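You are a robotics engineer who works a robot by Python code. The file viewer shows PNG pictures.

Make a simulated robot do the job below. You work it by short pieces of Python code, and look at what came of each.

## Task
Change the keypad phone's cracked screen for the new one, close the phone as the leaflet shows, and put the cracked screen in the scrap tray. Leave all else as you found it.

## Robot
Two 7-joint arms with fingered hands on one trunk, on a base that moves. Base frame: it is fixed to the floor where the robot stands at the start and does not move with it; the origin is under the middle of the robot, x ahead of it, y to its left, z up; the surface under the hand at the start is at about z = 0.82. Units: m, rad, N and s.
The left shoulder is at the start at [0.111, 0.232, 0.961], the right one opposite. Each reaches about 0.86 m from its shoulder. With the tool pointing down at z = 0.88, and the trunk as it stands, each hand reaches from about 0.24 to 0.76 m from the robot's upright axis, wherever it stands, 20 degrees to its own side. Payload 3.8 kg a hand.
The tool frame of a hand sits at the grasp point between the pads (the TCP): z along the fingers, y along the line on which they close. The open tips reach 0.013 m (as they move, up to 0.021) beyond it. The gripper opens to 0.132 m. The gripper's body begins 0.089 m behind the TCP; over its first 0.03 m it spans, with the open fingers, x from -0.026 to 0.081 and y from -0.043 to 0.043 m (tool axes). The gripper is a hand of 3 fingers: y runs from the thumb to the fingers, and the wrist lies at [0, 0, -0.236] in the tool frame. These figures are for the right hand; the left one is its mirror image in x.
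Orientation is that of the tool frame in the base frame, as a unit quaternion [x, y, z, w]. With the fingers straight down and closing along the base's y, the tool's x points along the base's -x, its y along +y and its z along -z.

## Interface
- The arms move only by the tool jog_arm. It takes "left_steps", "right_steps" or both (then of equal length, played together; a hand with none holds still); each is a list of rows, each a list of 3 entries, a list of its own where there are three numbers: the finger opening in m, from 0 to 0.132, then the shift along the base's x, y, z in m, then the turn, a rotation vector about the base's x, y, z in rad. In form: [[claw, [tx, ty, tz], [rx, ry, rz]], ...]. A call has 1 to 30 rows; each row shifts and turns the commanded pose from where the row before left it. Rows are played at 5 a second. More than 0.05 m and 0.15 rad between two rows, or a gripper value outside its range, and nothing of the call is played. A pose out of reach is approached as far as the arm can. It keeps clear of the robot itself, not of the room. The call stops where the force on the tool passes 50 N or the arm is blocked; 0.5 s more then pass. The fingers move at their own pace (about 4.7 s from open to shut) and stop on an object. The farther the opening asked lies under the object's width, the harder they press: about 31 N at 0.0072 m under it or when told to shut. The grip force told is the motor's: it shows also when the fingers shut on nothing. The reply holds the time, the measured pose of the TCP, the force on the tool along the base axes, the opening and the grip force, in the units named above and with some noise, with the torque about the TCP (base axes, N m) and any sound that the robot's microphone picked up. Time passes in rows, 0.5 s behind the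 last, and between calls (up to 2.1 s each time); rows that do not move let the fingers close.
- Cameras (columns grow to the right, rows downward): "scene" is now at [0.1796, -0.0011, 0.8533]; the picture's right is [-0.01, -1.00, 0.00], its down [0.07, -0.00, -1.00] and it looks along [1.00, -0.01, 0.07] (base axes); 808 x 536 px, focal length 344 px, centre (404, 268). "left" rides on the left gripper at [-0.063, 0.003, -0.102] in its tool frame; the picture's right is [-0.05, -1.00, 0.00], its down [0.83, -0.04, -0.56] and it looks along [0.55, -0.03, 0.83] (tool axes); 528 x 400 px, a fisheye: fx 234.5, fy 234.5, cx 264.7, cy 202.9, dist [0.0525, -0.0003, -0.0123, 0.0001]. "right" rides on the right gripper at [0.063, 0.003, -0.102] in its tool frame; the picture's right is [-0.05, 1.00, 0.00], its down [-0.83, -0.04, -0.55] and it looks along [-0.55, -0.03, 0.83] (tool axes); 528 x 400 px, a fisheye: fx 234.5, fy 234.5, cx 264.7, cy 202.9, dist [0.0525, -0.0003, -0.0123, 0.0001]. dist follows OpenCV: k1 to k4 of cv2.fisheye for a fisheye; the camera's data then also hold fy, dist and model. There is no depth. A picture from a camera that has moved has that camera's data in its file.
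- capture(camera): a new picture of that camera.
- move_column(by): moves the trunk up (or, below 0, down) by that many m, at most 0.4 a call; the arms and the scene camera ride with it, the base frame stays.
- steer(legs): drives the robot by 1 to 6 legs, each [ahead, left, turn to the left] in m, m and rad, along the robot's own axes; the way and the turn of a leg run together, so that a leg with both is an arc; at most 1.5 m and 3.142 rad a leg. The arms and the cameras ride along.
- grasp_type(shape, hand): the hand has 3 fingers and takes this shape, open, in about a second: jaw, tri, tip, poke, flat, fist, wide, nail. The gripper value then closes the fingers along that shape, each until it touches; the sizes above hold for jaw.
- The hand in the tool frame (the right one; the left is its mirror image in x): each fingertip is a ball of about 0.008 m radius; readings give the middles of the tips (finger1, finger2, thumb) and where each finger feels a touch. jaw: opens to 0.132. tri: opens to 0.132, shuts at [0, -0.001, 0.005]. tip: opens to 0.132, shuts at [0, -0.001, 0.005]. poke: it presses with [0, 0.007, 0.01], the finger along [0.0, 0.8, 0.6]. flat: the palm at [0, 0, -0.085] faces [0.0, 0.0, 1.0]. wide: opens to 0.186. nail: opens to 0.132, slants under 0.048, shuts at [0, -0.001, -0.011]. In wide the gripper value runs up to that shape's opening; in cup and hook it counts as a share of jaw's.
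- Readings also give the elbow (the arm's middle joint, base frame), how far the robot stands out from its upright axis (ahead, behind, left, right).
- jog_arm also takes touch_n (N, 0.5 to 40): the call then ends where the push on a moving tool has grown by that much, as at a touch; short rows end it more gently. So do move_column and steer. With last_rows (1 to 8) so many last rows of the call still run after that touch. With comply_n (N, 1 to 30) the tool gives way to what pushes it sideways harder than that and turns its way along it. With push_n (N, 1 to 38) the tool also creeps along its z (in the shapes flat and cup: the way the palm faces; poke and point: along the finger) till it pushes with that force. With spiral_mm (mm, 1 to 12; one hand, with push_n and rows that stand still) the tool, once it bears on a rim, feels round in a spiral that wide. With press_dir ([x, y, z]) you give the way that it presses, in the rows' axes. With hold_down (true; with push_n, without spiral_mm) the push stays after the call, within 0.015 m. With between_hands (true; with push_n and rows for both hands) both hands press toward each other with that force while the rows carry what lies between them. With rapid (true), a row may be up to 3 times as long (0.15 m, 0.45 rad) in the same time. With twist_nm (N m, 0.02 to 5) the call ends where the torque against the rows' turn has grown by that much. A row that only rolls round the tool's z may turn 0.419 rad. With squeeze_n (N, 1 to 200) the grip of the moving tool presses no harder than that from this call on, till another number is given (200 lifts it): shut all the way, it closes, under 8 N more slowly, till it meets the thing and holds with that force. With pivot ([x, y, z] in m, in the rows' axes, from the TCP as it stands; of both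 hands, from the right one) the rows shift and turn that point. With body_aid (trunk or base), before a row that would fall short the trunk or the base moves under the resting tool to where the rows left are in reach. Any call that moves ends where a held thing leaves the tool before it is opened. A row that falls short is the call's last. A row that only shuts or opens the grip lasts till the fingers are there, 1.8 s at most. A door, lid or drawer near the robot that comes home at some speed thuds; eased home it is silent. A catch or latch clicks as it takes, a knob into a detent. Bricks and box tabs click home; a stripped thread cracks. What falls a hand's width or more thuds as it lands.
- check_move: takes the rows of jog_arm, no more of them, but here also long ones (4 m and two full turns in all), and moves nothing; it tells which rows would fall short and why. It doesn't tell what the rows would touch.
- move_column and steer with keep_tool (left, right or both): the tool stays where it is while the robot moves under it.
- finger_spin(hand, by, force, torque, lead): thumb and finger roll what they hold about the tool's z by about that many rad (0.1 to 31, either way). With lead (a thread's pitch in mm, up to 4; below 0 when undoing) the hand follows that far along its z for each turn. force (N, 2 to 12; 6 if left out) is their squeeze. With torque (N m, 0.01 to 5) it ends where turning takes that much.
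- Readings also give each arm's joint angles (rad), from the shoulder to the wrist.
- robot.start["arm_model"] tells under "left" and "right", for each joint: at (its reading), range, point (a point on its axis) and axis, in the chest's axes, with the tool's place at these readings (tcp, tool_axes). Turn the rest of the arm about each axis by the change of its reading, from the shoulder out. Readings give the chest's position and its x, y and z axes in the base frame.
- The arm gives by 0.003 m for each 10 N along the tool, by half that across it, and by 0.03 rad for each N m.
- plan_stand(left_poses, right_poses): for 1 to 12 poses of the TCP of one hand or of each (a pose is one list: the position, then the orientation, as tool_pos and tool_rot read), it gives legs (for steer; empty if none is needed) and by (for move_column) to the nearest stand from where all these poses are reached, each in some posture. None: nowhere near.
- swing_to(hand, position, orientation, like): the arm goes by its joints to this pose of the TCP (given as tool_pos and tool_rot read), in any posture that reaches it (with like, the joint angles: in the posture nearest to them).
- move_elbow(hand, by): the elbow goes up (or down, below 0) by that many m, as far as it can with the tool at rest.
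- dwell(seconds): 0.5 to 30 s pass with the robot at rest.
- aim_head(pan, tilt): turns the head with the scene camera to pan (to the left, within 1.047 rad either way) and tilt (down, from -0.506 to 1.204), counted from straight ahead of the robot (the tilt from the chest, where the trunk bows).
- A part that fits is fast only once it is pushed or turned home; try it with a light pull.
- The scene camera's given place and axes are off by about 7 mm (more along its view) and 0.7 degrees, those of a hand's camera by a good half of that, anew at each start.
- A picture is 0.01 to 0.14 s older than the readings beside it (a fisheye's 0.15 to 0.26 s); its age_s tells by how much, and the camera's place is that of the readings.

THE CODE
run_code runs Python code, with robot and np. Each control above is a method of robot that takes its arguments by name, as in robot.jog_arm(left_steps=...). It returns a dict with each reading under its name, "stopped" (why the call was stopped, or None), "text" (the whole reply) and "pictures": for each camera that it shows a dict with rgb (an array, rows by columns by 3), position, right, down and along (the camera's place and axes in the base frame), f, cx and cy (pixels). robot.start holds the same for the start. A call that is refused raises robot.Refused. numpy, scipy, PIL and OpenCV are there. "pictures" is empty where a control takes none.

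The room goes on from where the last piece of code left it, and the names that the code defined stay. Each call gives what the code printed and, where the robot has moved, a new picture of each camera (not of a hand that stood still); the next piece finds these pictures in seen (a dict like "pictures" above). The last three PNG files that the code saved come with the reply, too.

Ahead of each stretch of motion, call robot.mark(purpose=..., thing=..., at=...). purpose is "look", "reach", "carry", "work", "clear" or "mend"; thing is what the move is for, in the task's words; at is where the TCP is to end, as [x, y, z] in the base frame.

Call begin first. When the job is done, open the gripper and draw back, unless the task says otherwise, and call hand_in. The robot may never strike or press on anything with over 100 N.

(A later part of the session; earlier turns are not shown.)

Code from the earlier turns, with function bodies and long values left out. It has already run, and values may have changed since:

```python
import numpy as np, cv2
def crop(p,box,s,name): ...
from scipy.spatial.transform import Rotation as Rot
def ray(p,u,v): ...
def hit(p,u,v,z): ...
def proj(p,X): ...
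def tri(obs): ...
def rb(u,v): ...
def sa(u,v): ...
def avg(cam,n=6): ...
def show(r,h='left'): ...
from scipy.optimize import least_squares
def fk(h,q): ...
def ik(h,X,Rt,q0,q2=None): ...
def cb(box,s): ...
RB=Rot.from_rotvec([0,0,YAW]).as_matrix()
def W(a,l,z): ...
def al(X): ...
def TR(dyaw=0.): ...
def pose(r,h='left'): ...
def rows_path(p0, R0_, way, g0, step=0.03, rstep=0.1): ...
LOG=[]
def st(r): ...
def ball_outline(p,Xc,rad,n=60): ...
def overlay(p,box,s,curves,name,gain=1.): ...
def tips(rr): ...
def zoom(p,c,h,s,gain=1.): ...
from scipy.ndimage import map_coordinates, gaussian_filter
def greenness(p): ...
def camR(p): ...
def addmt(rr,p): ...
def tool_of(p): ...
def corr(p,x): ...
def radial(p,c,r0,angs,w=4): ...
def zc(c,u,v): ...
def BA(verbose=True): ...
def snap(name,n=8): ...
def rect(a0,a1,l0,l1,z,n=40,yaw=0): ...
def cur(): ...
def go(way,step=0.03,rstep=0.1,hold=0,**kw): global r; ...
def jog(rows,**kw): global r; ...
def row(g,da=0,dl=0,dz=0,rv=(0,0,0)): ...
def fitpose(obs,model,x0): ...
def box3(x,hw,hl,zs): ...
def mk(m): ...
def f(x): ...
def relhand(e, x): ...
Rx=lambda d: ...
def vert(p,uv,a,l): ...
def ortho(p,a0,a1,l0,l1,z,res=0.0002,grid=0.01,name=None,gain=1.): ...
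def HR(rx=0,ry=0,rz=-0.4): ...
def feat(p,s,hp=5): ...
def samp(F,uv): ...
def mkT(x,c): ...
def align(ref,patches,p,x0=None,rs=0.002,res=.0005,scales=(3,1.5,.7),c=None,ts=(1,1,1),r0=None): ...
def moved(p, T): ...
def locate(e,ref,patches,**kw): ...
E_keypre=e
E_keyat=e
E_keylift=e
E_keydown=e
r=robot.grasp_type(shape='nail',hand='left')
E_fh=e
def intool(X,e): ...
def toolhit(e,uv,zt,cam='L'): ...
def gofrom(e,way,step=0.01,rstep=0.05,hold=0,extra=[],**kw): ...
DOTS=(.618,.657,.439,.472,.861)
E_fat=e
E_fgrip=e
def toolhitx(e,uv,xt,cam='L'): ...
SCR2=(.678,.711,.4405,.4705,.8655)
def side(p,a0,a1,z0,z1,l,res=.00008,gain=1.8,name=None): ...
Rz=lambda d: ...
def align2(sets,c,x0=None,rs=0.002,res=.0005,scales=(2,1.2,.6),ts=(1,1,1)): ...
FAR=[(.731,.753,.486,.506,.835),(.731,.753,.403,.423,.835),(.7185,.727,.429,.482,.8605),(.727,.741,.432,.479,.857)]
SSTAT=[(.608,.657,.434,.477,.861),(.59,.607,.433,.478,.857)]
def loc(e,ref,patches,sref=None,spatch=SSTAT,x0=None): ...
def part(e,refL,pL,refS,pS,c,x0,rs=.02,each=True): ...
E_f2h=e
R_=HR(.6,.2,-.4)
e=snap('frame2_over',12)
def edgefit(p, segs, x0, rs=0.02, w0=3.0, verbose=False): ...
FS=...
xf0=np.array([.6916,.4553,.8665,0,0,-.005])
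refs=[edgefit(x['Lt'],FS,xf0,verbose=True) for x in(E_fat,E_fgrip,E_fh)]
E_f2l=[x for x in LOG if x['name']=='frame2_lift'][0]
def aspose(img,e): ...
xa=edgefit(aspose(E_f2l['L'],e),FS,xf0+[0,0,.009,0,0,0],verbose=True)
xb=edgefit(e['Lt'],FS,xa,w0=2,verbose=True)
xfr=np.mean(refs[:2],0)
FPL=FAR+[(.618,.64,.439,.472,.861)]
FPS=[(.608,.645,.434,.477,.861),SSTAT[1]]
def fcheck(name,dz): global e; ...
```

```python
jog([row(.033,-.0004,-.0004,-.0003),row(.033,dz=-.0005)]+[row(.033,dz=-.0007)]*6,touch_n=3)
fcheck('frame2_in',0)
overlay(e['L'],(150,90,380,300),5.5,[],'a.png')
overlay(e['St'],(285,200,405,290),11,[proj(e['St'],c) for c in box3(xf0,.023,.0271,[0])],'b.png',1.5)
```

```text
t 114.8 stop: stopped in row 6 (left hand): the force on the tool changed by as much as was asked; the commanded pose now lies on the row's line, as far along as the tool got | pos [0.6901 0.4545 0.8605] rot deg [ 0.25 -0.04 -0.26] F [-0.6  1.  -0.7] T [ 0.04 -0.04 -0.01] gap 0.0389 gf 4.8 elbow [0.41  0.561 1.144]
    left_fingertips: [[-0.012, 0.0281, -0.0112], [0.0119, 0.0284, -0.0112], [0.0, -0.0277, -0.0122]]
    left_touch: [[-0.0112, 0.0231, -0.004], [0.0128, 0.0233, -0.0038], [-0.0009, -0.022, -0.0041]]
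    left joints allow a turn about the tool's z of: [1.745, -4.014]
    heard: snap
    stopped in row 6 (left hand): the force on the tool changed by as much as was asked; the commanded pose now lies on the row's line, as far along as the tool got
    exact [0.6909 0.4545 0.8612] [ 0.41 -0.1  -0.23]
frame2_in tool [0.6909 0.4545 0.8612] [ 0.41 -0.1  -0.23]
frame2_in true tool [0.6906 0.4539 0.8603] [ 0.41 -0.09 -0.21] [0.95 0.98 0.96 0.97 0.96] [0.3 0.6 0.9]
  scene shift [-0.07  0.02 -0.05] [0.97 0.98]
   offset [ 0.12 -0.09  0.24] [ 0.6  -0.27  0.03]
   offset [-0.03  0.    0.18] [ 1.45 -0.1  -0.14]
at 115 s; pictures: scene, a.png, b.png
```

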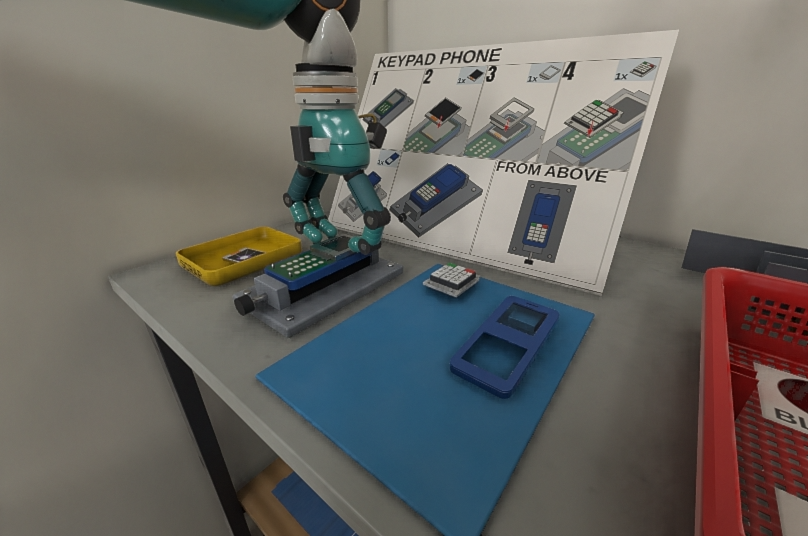

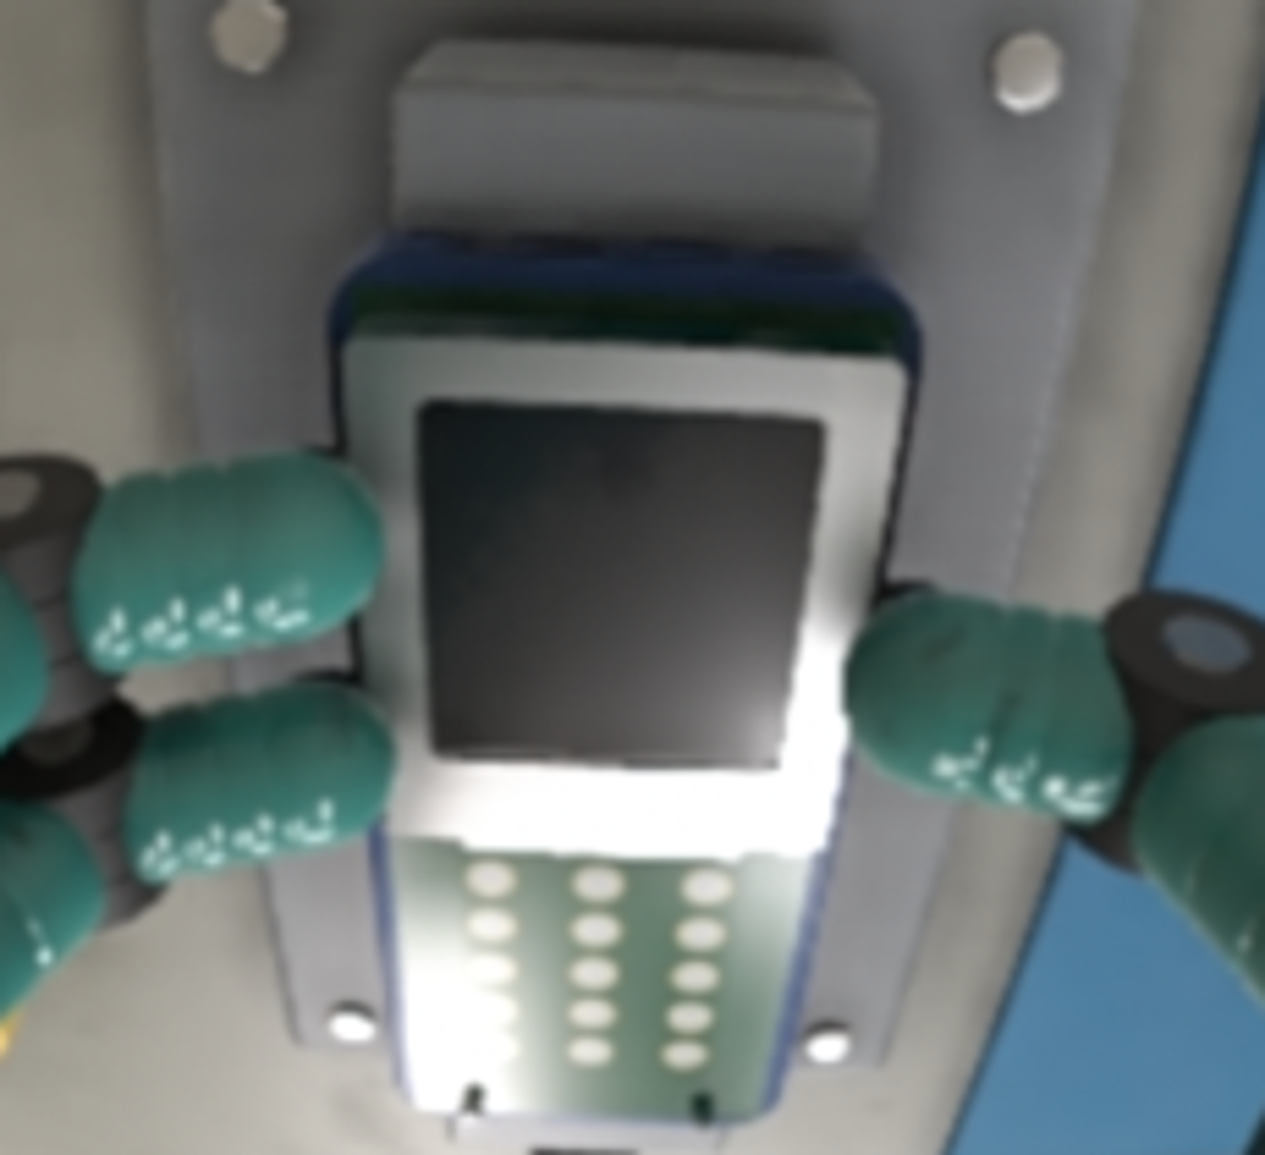

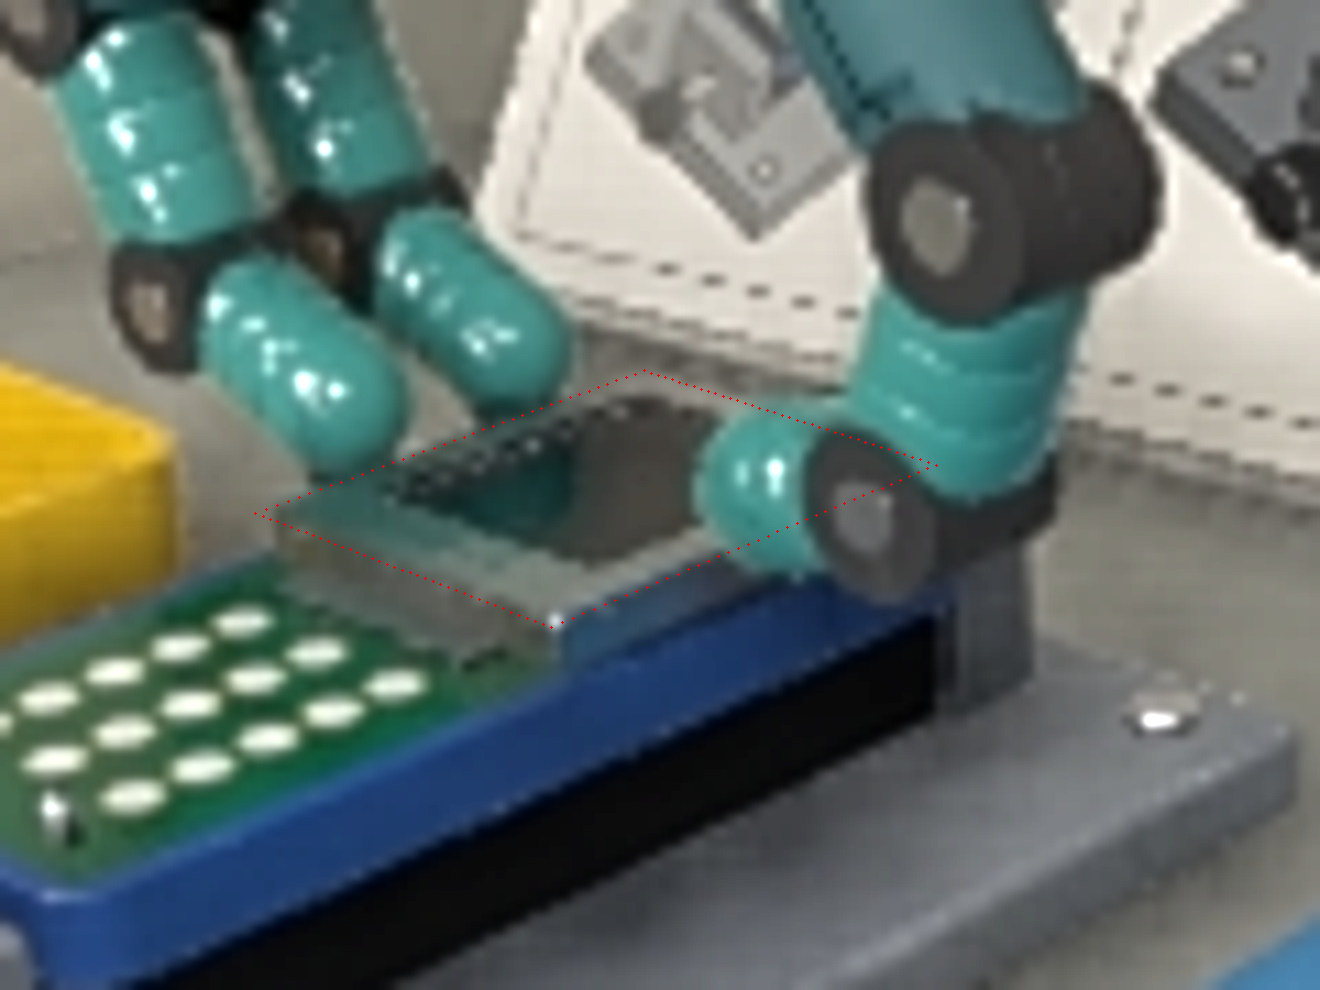

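```python
robot.mark(purpose='work',thing='screen frame: press home and try it',at=W(.6906,.454,.860).tolist())
jog([row(.033,dz=-.0004)]*3+[row(.033)]*3)
Fz=r['left_mean force'][2];up=min(.0018,(Fz+.9)*.0003);print(up)
jog([row(.033,dz=up/4)]*4+[row(.033)]*3)
fcheck('frame2_pull',0)
```

```text
t 116.2 stop: None | pos [0.69   0.4543 0.8608] rot deg [ 0.4  -0.11 -0.15] F [-0.2  2.8  0.9] T [0.06 0.04 0.01] gap 0.0388 gf 4.9 elbow [0.41  0.561 1.144]
    left_mean force: [1.69, 2.11, 0.22]
    left_fingertips: [[-0.012, 0.0281, -0.0112], [0.0119, 0.0284, -0.0112], [0.0001, -0.0278, -0.0127]]
    left_touch: [[-0.0108, 0.0237, -0.003], [0.0113, 0.0238, -0.0047], [-0.0006, -0.0209, -0.0034]]
    left joints allow a turn about the tool's z of: [1.745, -4.014]
    exact [0.6909 0.4542 0.8614] [ 0.46 -0.06 -0.21]
0.000336
t 117.6 stop: None | pos [0.6902 0.4543 0.861 ] rot deg [ 0.22  0.07 -0.15] F [-2.1  2.1 -0.1] T [ 0.08  0.04 -0.02] gap 0.0387 gf 5.1 elbow [0.41  0.561 1.144]
    left_mean force: [-0.4, 2.3, -1.07]
    left_fingertips: [[-0.012, 0.0281, -0.0112], [0.0119, 0.0284, -0.0112], [0.0001, -0.0278, -0.0127]]
    left_touch: [[-0.011, 0.0237, -0.0027], [0.0121, 0.0236, -0.0036], [-0.0012, -0.0214, -0.0038]]
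    left joints allow a turn about the tool's z of: [1.745, -4.014]
    exact [0.6909 0.4541 0.8616] [ 0.39  0.   -0.19]
frame2_pull tool [0.6909 0.4541 0.8616] [ 0.39  0.   -0.19]
frame2_pull true tool [0.6907 0.4537 0.8608] [ 0.39  0.01 -0.17] [0.95 0.98 0.96 0.97 0.96] [0.2 0.5 0.8]
  scene shift [-0.05 -0.03 -0.1 ] [0.97 0.98]
   offset [ 0.16 -0.34  0.73] [ 0.57 -0.16  0.07]
   offset [-0.08  0.05  0.1 ] [ 0.98  0.07 -0.17]
at 118 s; pictures: scene
```

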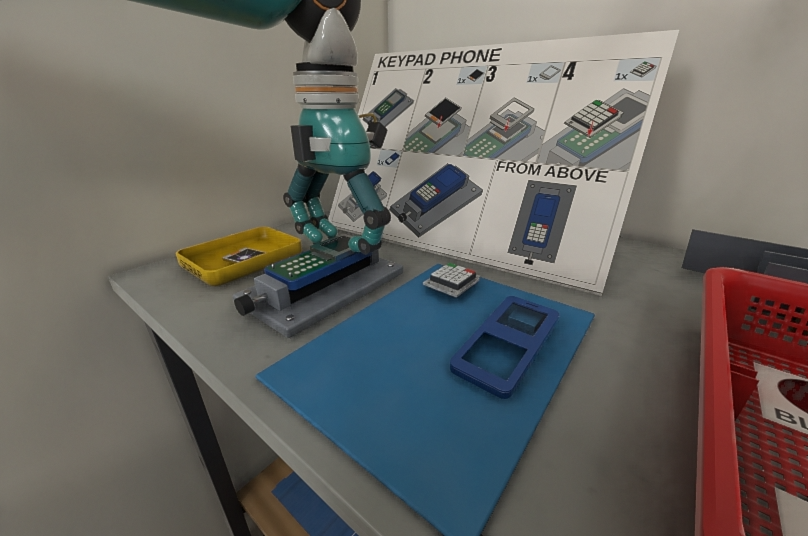

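```python
robot.mark(purpose='clear',thing='screen frame',at=W(.693,.45,.895).tolist())
jog([row(.047),row(.048),row(.048,dz=.002),row(.048,dz=.008),row(.048,dz=.012),row(.048,.002,0,.012)])
e=snap('frame2_left',12);E_f2left=e;loc(e,E_fh['Lt'],FAR+[DOTS],E_fh['S'])
x=edgefit(e['Lt'],FS,xf0);print('frame offset',((x-refs[2])[:3]*1000).round(2),np.degrees((x-refs[2])[3:]).round(2))
print(align2([(E_fh['S'],[(.66,.72,.43,.442,.8645),(.656,.668,.44,.478,.864)],e['St'],1.)],xf0[:3],rs=1e-5,ts=(1e-5,1e-5,1))[::2])
overlay(e['S'],(265,170,405,300),9,[],'c.png',1.5)
robot.mark(purpose='reach',thing='keypad',at=W(.7494,.335,.846).tolist())
r=robot.grasp_type(shape='jaw',hand='left')
go([(W(.725,.385,.897),HR(.2,0),.041),(W(.7485,.337,.88),HR(.2,0),.041),(W(.749,.335,.863),HR(.2,0),.041),(W(.749,.335,.859),HR(.2,0),.041)],step=.011,hold=2)
e=snap('key2_hover',10)
ortho(e['L'],.71,.79,.30,.37,.844,res=.0001,name='a.png',grid=.005)
overlay(e['S'],(390,210,530,320),9,[],'b.png',1.5)
```

```text
t 120.0 stop: None | pos [0.693  0.4546 0.8993] rot deg [ 0.25 -0.04 -0.15] F [-1.  -0.6  0.2] T [-0.03 -0.01  0.02] gap 0.0488 gf 0.2 elbow [0.414 0.559 1.158]
    left_fingertips: [[-0.0113, 0.0315, -0.0113], [0.0124, 0.0321, -0.0111], [0.0003, -0.0329, -0.0118]]
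    left joints allow a turn about the tool's z of: [1.745, -4.014]
    exact [0.6924 0.4534 0.8976] [ 0.3  -0.11 -0.2 ]
frame2_left tool [0.6924 0.4534 0.8976] [ 0.3  -0.11 -0.2 ]
frame2_left true tool [0.6934 0.4538 0.8995] [ 0.31 -0.11 -0.18] [0.94 0.98 0.96 0.98 0.99] [-1.  -0.4 -2. ]
  scene shift [-0.    0.02 -0.12] [0.99 0.98]
frame offset [ 0.03  0.04 -0.18] [-0.55 -0.    0.15]
(array([ 0., -0., -0.,  0., -0.,  0.]), array([0.87, 0.9 ], dtype=float32))
t 124.5 stop: None | pos [0.7486 0.3344 0.8575] rot deg [ 0.25 -0.04 -0.76] F [-0.2 -0.2  0. ] T [-0.01  0.01  0.  ] gap 0.0417 gf 0.0 elbow [0.489 0.481 1.133]
    left_mean force: [0.2, 0.15, -0.11]
    left_fingertips: [[-0.0119, 0.0281, 0.0048], [0.0121, 0.0286, 0.0041], [-0.0004, -0.0293, 0.004]]
    left joints allow a turn about the tool's z of: [1.92, -4.014]
    exact [0.75   0.3352 0.8565] [ 0.42 -0.06 -0.77]
key2_hover tool [0.75   0.3352 0.8565] [ 0.42 -0.06 -0.77]
at 125 s; pictures: scene, left, c.png, a.png, b.png
```

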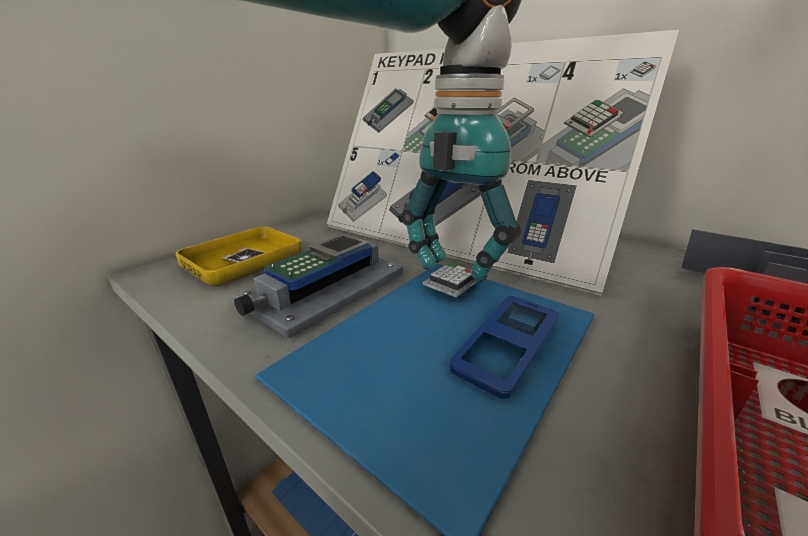

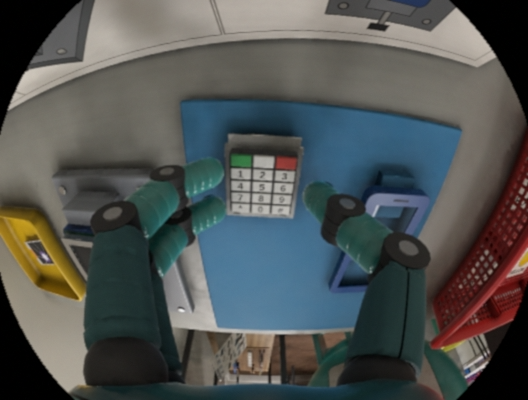

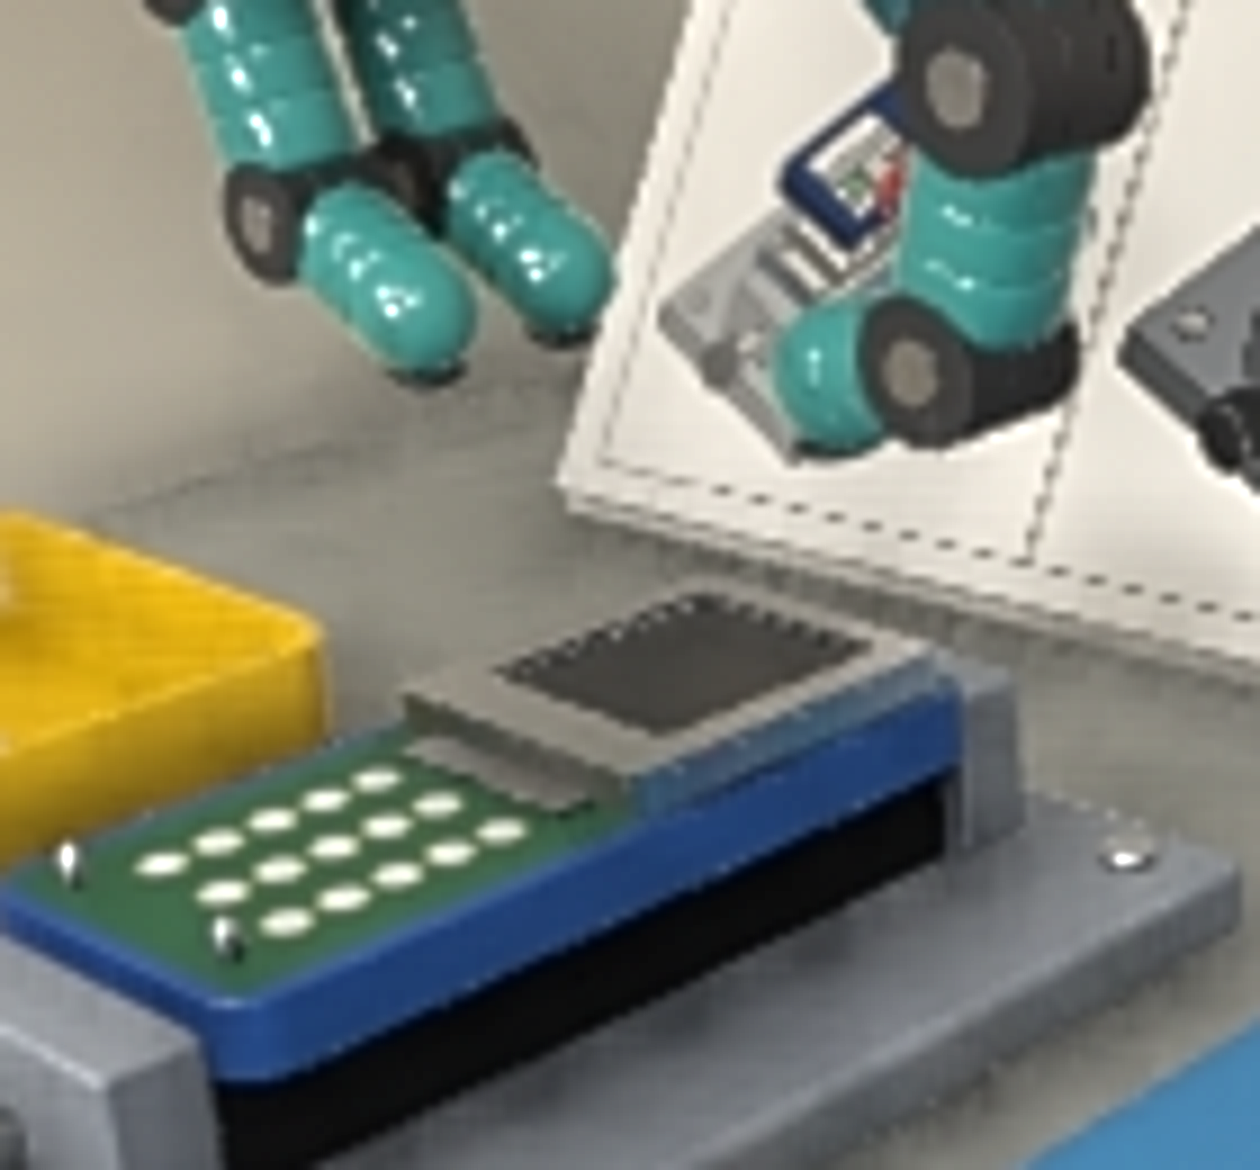

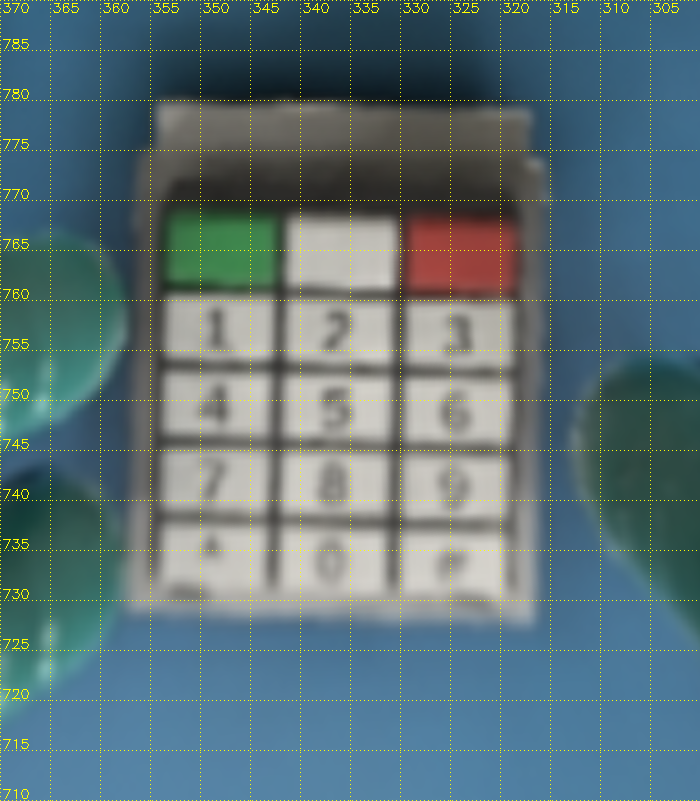

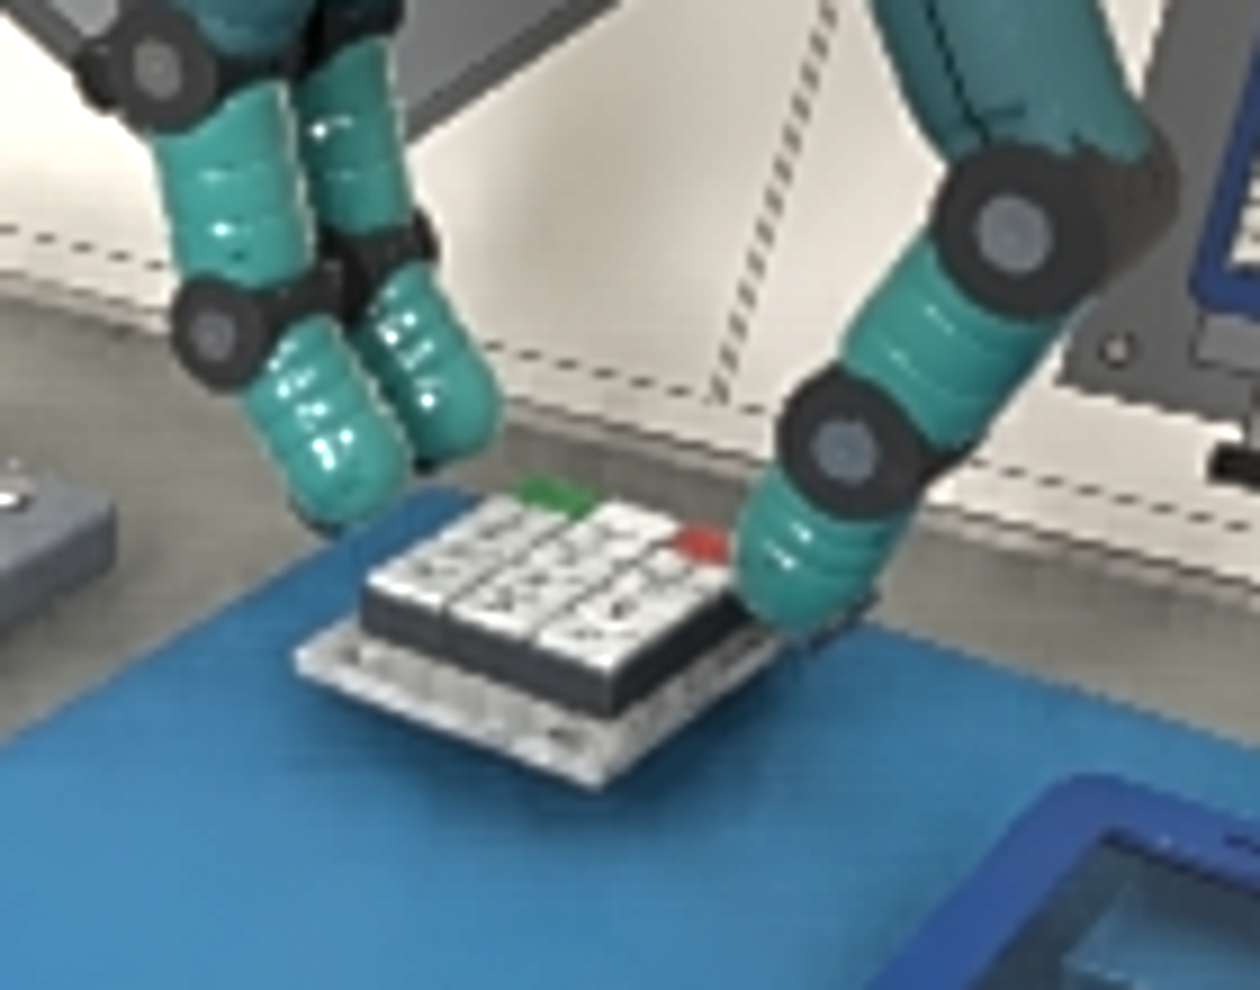

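```python
kd=al(E_keydown['t']);KP=[(kd[0]-.017,kd[0]+.0165,kd[1]-.015,kd[1]+.016,kd[2]-.002)]
def krel(e):
    x,T,q=align2([(E_keydown['L'],KP,e['L'],1.)],al(e['t']),rs=.002);Ti=np.linalg.inv(T)
    d=kd-(Ti[:3,:3]@al(e['t'])+Ti[:3,3]);rv=al(Rot.from_matrix(E_keydown['R']@(RB@Ti[:3,:3]@RB.T@e['R']).T).as_rotvec());print('to go',(d*1000).round(2),np.degrees(rv).round(2),q);return d,rv
d,rv=krel(e)
d[2]+=.0006
jog([row(.041,*(d/5))]*5+[row(.041)])
e=snap('key2_at',10);d,rv=krel(e)
overlay(e['L'],(170,60,360,280),5,[],'a.png');overlay(e['S'],(390,210,530,320),9,[],'b.png',1.5)
```

```text
to go [ -0.29   0.56 -11.15] [-0.11  0.04  0.5 ] [0.98]
t 125.8 stop: None | pos [0.7493 0.3328 0.8488] rot deg [ 0.14 -0.07 -0.76] F [-0.1  0.8  0.2] T [0.02 0.01 0.01] gap 0.0417 gf 0.0 elbow [0.495 0.478 1.124]
    left_fingertips: [[-0.0119, 0.0281, 0.0048], [0.0121, 0.0286, 0.0041], [-0.0004, -0.0293, 0.004]]
    left joints allow a turn about the tool's z of: [1.92, -4.014]
    exact [0.7488 0.3336 0.8473] [ 0.27 -0.02 -0.67]
key2_at tool [0.7488 0.3336 0.8473] [ 0.27 -0.02 -0.67]
to go [ 0.87  0.44 -2.22] [0.03 0.   0.43] [0.98]
at 126 s; pictures: scene, left, a.png, b.png
```

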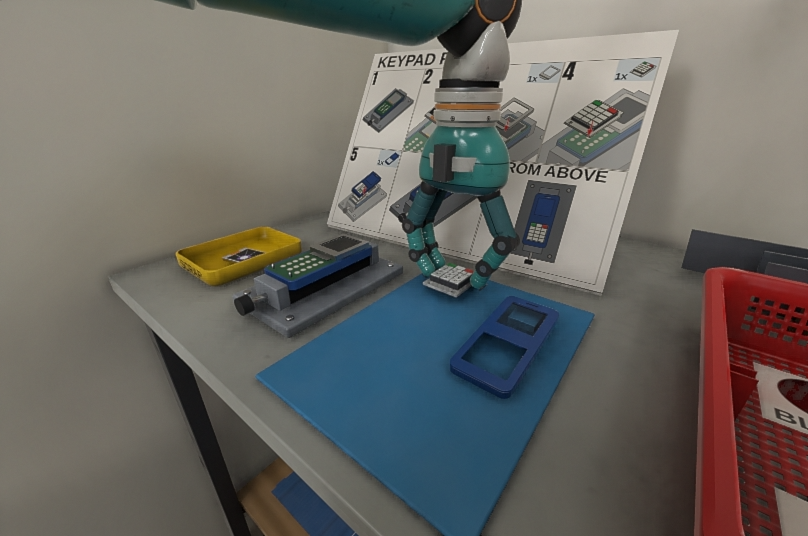

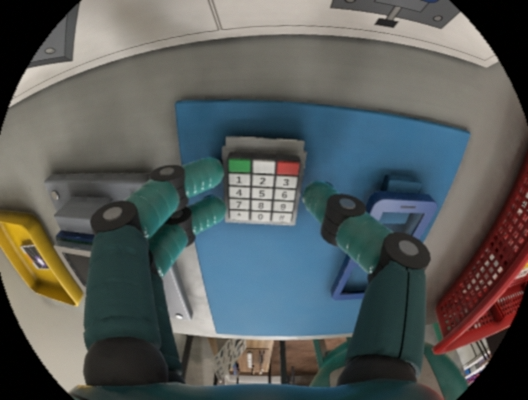

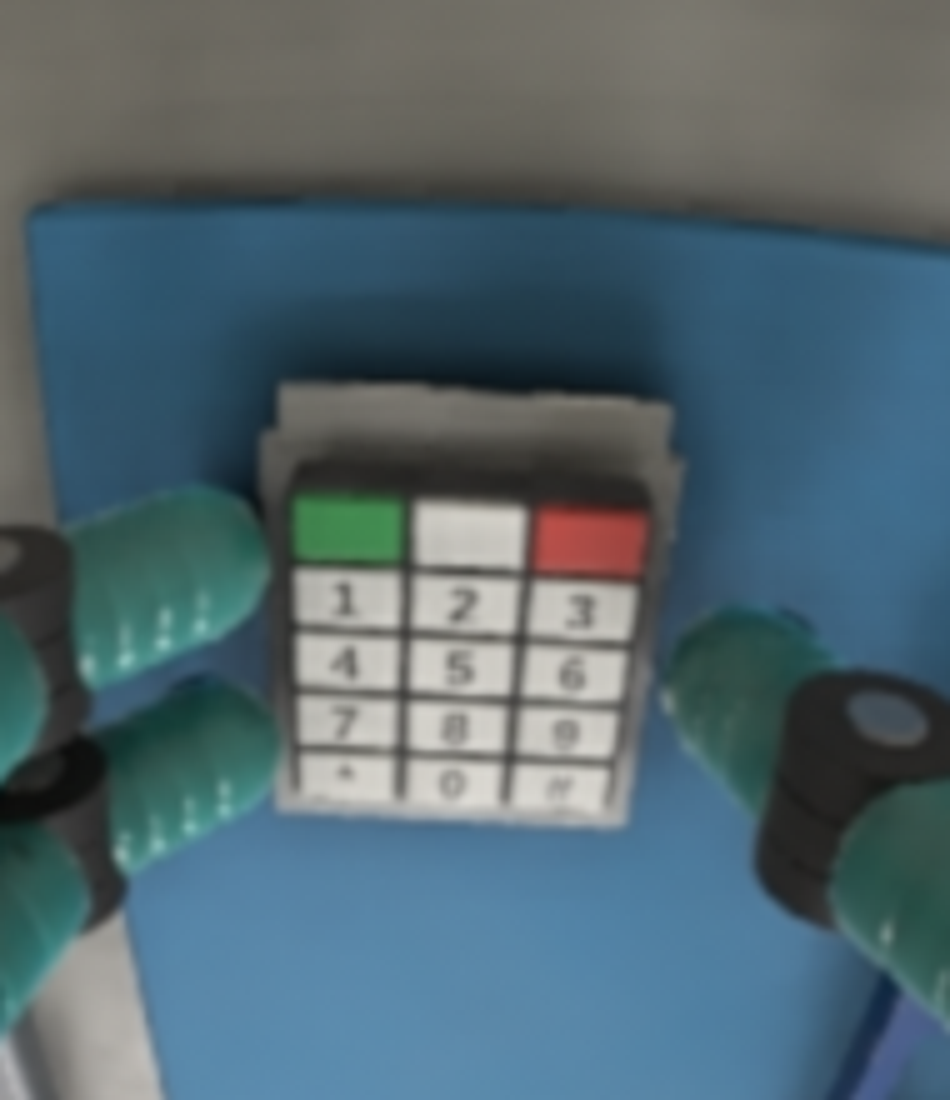

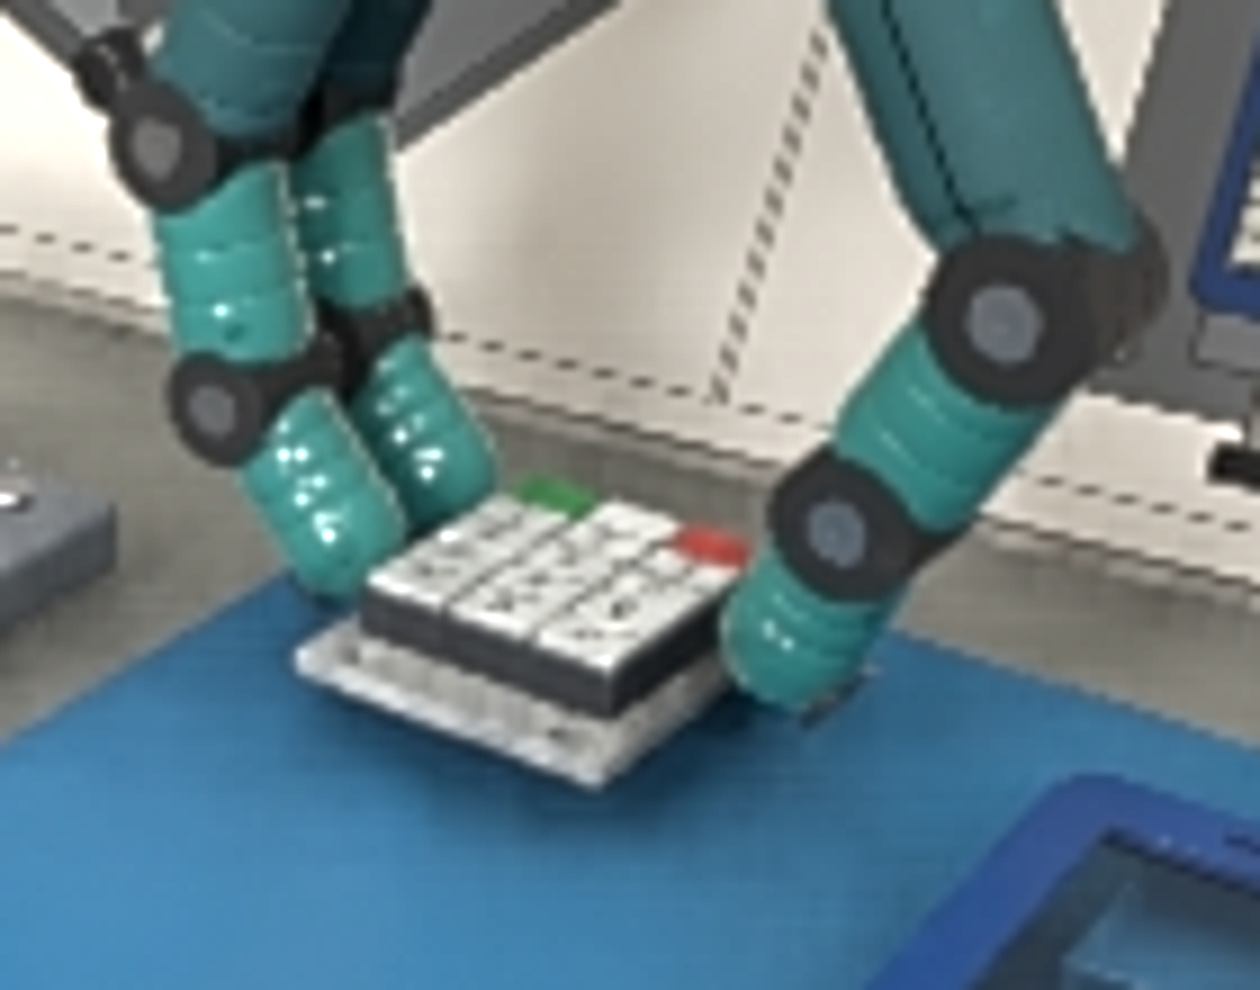

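```python
jog([row(.041,.00035,.0002,-.001)]*2+[row(.041)]+[row(.029)]*4,squeeze_n=5)
e=snap('key2_grip');krel(e)
if .033<r['left_finger_gap']<.038:
    robot.mark(purpose='carry',thing='keypad onto its pins',at=W(.6376,.455,.8737).tolist())
    jog([row(.029,dz=.0015)]*2+[row(.029,dz=.0025)]*2)
    e=snap('key2_lift');krel(e)
overlay(e['L'],(170,60,360,280),5,[],'a.png');overlay(e['S'],(390,210,530,320),9,[],'b.png',1.5)
```

```text
t 127.8 stop: None | pos [0.7482 0.334  0.845 ] rot deg [ 0.25 -0.04 -0.76] F [-0.2  0.3  1.5] T [ 0.03 -0.    0.04] gap 0.0353 gf 5.3 elbow [0.489 0.48  1.123]
    left_mean force: [0.33, 0.21, 0.78]
    left_fingertips: [[-0.0122, 0.026, 0.0052], [0.012, 0.0249, 0.0054], [0.0002, -0.0267, 0.004]]
    left_touch: [[-0.012, 0.0202, 0.0081], [0.0111, 0.0203, 0.0072], [-0.0001, -0.0201, 0.0066]]
    left joints allow a turn about the tool's z of: [1.92, -4.014]
    exact [0.7481 0.3352 0.8456] [ 0.26  0.02 -0.79]
key2_grip tool [0.7481 0.3352 0.8456] [ 0.26  0.02 -0.79]
to go [ 1.21 -0.38  0.63] [ 0.08 -0.04  0.69] [0.98]
t 128.9 stop: None | pos [0.7492 0.3358 0.853 ] rot deg [ 0.25 -0.04 -0.76] F [-1.9  0.1  0.7] T [ 0.01 -0.04  0.02] gap 0.0353 gf 4.6 elbow [0.49  0.478 1.126]
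    left_fingertips: [[-0.0122, 0.026, 0.0052], [0.012, 0.0249, 0.0054], [0.0002, -0.0267, 0.004]]
    left_touch: [[-0.0126, 0.019, 0.0067], [0.0125, 0.019, 0.0072], [-0.0001, -0.0194, 0.006]]
    left joints allow a turn about the tool's z of: [1.92, -4.014]
    exact [0.7486 0.3356 0.8537] [ 0.28 -0.04 -0.75]
key2_lift tool [0.7486 0.3356 0.8537] [ 0.28 -0.04 -0.75]
to go [ 9.74 -0.68  1.68] [0.03 0.03 0.53] [0.6]
at 129 s; pictures: scene, left, a.png, b.png
```

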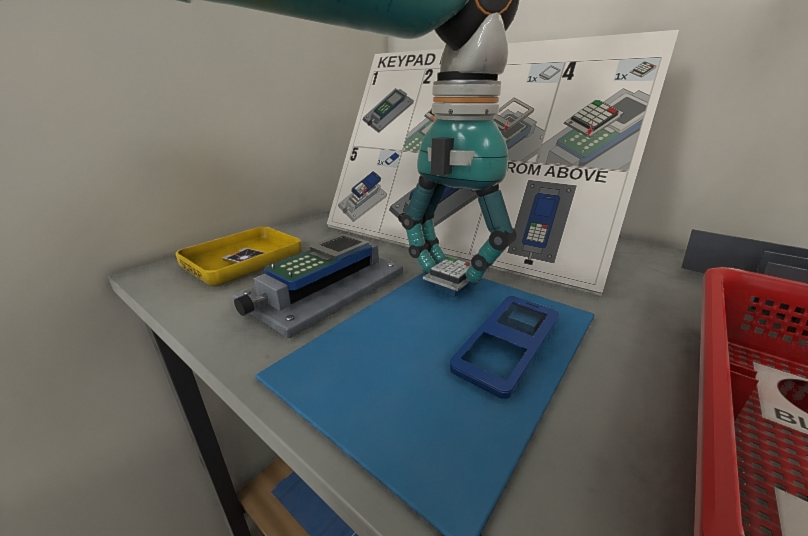

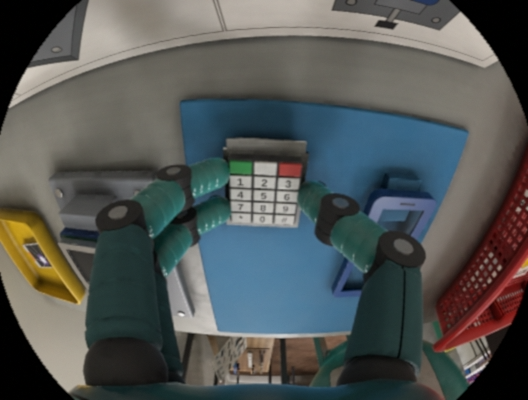

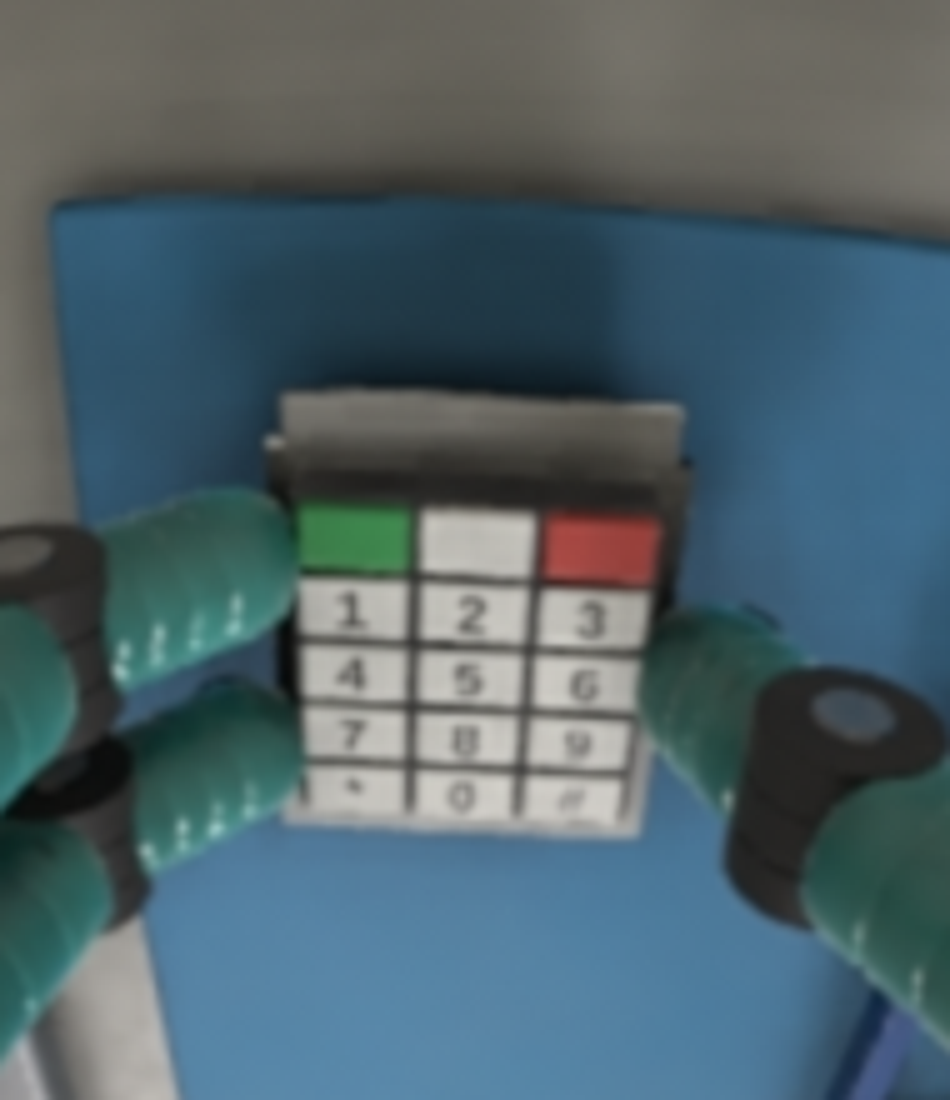

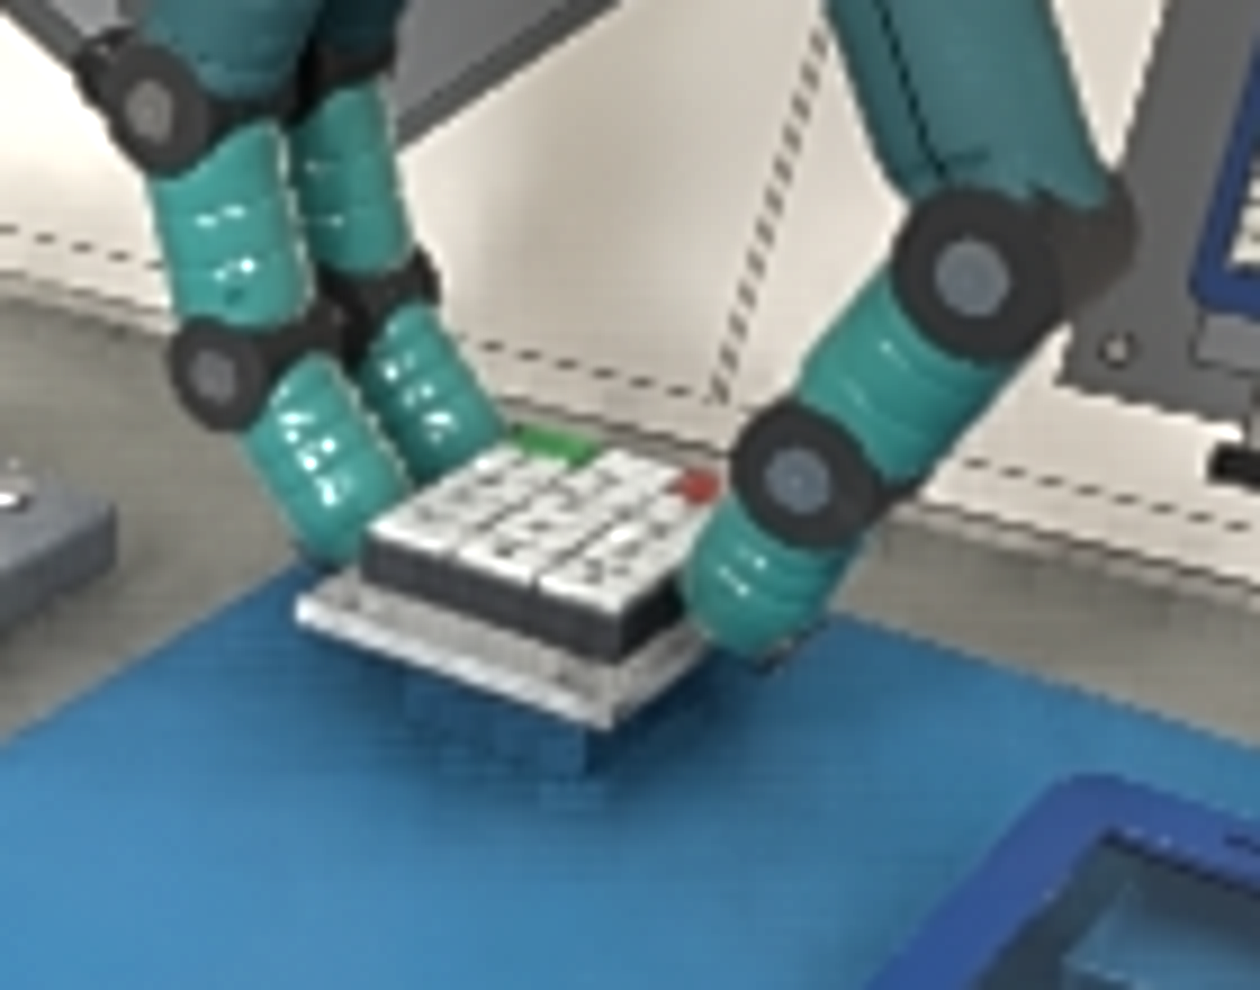

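```python
R_=HR(.25,0,-.2)
go([(W(.745,.337,.875),R_,.029),(W(.725,.355,.895),R_,.029),(W(.65,.44,.90),R_,.029),(W(.636,.4548,.892),R_,.029),(W(.6358,.455,.885),R_,.029),(W(.6358,.455,.882),R_,.029)],step=.016,hold=2)
e=snap('key2_over',12)
KPL=[(.709,.724,.429,.482,.865),(.6705,.68,.431,.48,.8665),(.68,.709,.429,.4405,.866),(.68,.709,.470,.482,.866)]
KPS=[(.59,.606,.433,.478,.857),(.575,.60,.405,.43,.835),(.725,.75,.402,.428,.835)]
loc(E_keylift,E_keypre['Lt'],KPL+[SCR2],E_keypre['S'],KPS)
loc(E_keyat,E_keypre['Lt'],KPL+[SCR2],E_keypre['S'],KPS)
KSP=[(.6187,.635,.440,.473,.872)]
def kcheck(e):
    loc(e,E_keylift['Lt'],KPL,E_keypre['S'],KPS)
    return part(e,E_keypre['Lt'],[(.620,.6545,.4405,.4705,.872)],E_keypre['S'],KSP,[.637,.4556,.872],[0,0,e['tt'][2]-.8733,0,0,0],rs=.01)
kcheck(E_keyat);kcheck(E_keylift);xk=kcheck(e)
overlay(e['L'],(170,0,360,280),4.5,[],'a.png');overlay(e['S'],(240,200,380,310),9,[],'b.png',1.4)
```

```text
t 132.8 stop: None | pos [0.6378 0.4554 0.8824] rot deg [ 0.25 -0.04 -0.29] F [-0.2 -0.  -0.9] T [ 0.02 -0.01 -0.03] gap 0.035 gf 5.1 elbow [0.373 0.587 1.153]
    left_mean force: [0.16, -0.13, 0.4]
    left_fingertips: [[-0.0122, 0.026, 0.0052], [0.012, 0.0249, 0.0054], [0.0002, -0.0267, 0.004]]
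    left_touch: [[-0.0116, 0.019, 0.0074], [0.0114, 0.0197, 0.0072], [0.0003, -0.0205, 0.0053]]
    left joints allow a turn about the tool's z of: [1.92, -4.014]
    exact [0.6375 0.4558 0.8825] [ 0.29 -0.02 -0.28]
key2_over tool [0.6375 0.4558 0.8825] [ 0.29 -0.02 -0.28]
key_lift true tool [0.6368 0.4539 0.8822] [-0.14  0.45 -0.26] [1.   1.   0.99 0.99 0.99] [-0.4 -0.2  1. ]
  scene shift [0.04 0.17 0.08] [0.97 0.92 0.8 ]
key_at true tool [0.6377 0.4543 0.8738] [ 0.22 -0.06 -0.34] [0.99 0.99 0.99 0.99 0.99] [-0.5  0.5 -0.1]
  scene shift [ 0.01  0.17 -0.01] [0.97 0.94 0.84]
key_at true tool [0.6377 0.4543 0.8738] [ 0.22 -0.06 -0.35] [1.   0.99 0.99 1.  ] [-0.5  0.5 -0.1]
  scene shift [ 0.01  0.17 -0.01] [0.97 0.94 0.84]
   hand offset mm [-0.37 -0.84 -0.47] deg [-0.21  0.02 -0.69] [0.98]
   both offset mm [-0.05 -0.83  0.03] deg [-0.26 -0.2  -0.67] [0.98 0.74]
key_lift true tool [0.6368 0.4539 0.8822] [-0.14  0.45 -0.26] [1. 1. 1. 1.] [-0.4 -0.2  1. ]
  scene shift [0.04 0.17 0.08] [0.97 0.92 0.8 ]
   hand offset mm [-1.07 -1.22  8.02] deg [-0.57  0.18 -1.07] [0.98]
   both offset mm [-1.12 -1.22  7.94] deg [-0.77  0.28 -0.96] [0.98 0.52]
key2_over true tool [0.6376 0.4556 0.8825] [ 0.29 -0.02 -0.29] [0.96 0.91 0.93 0.98] [-0.1  0.2 -0. ]
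  scene shift [-0.04  0.09  0.1 ] [0.96 0.89 0.85]
   hand offset mm [ 0.79 -0.14  8.58] deg [-0.23  0.17  0.07] [0.98]
   both offset mm [ 0.74 -0.15  8.49] deg [-0.35  0.23  0.13] [0.98 0.57]
at 133 s; pictures: scene, left, a.png, b.png
```

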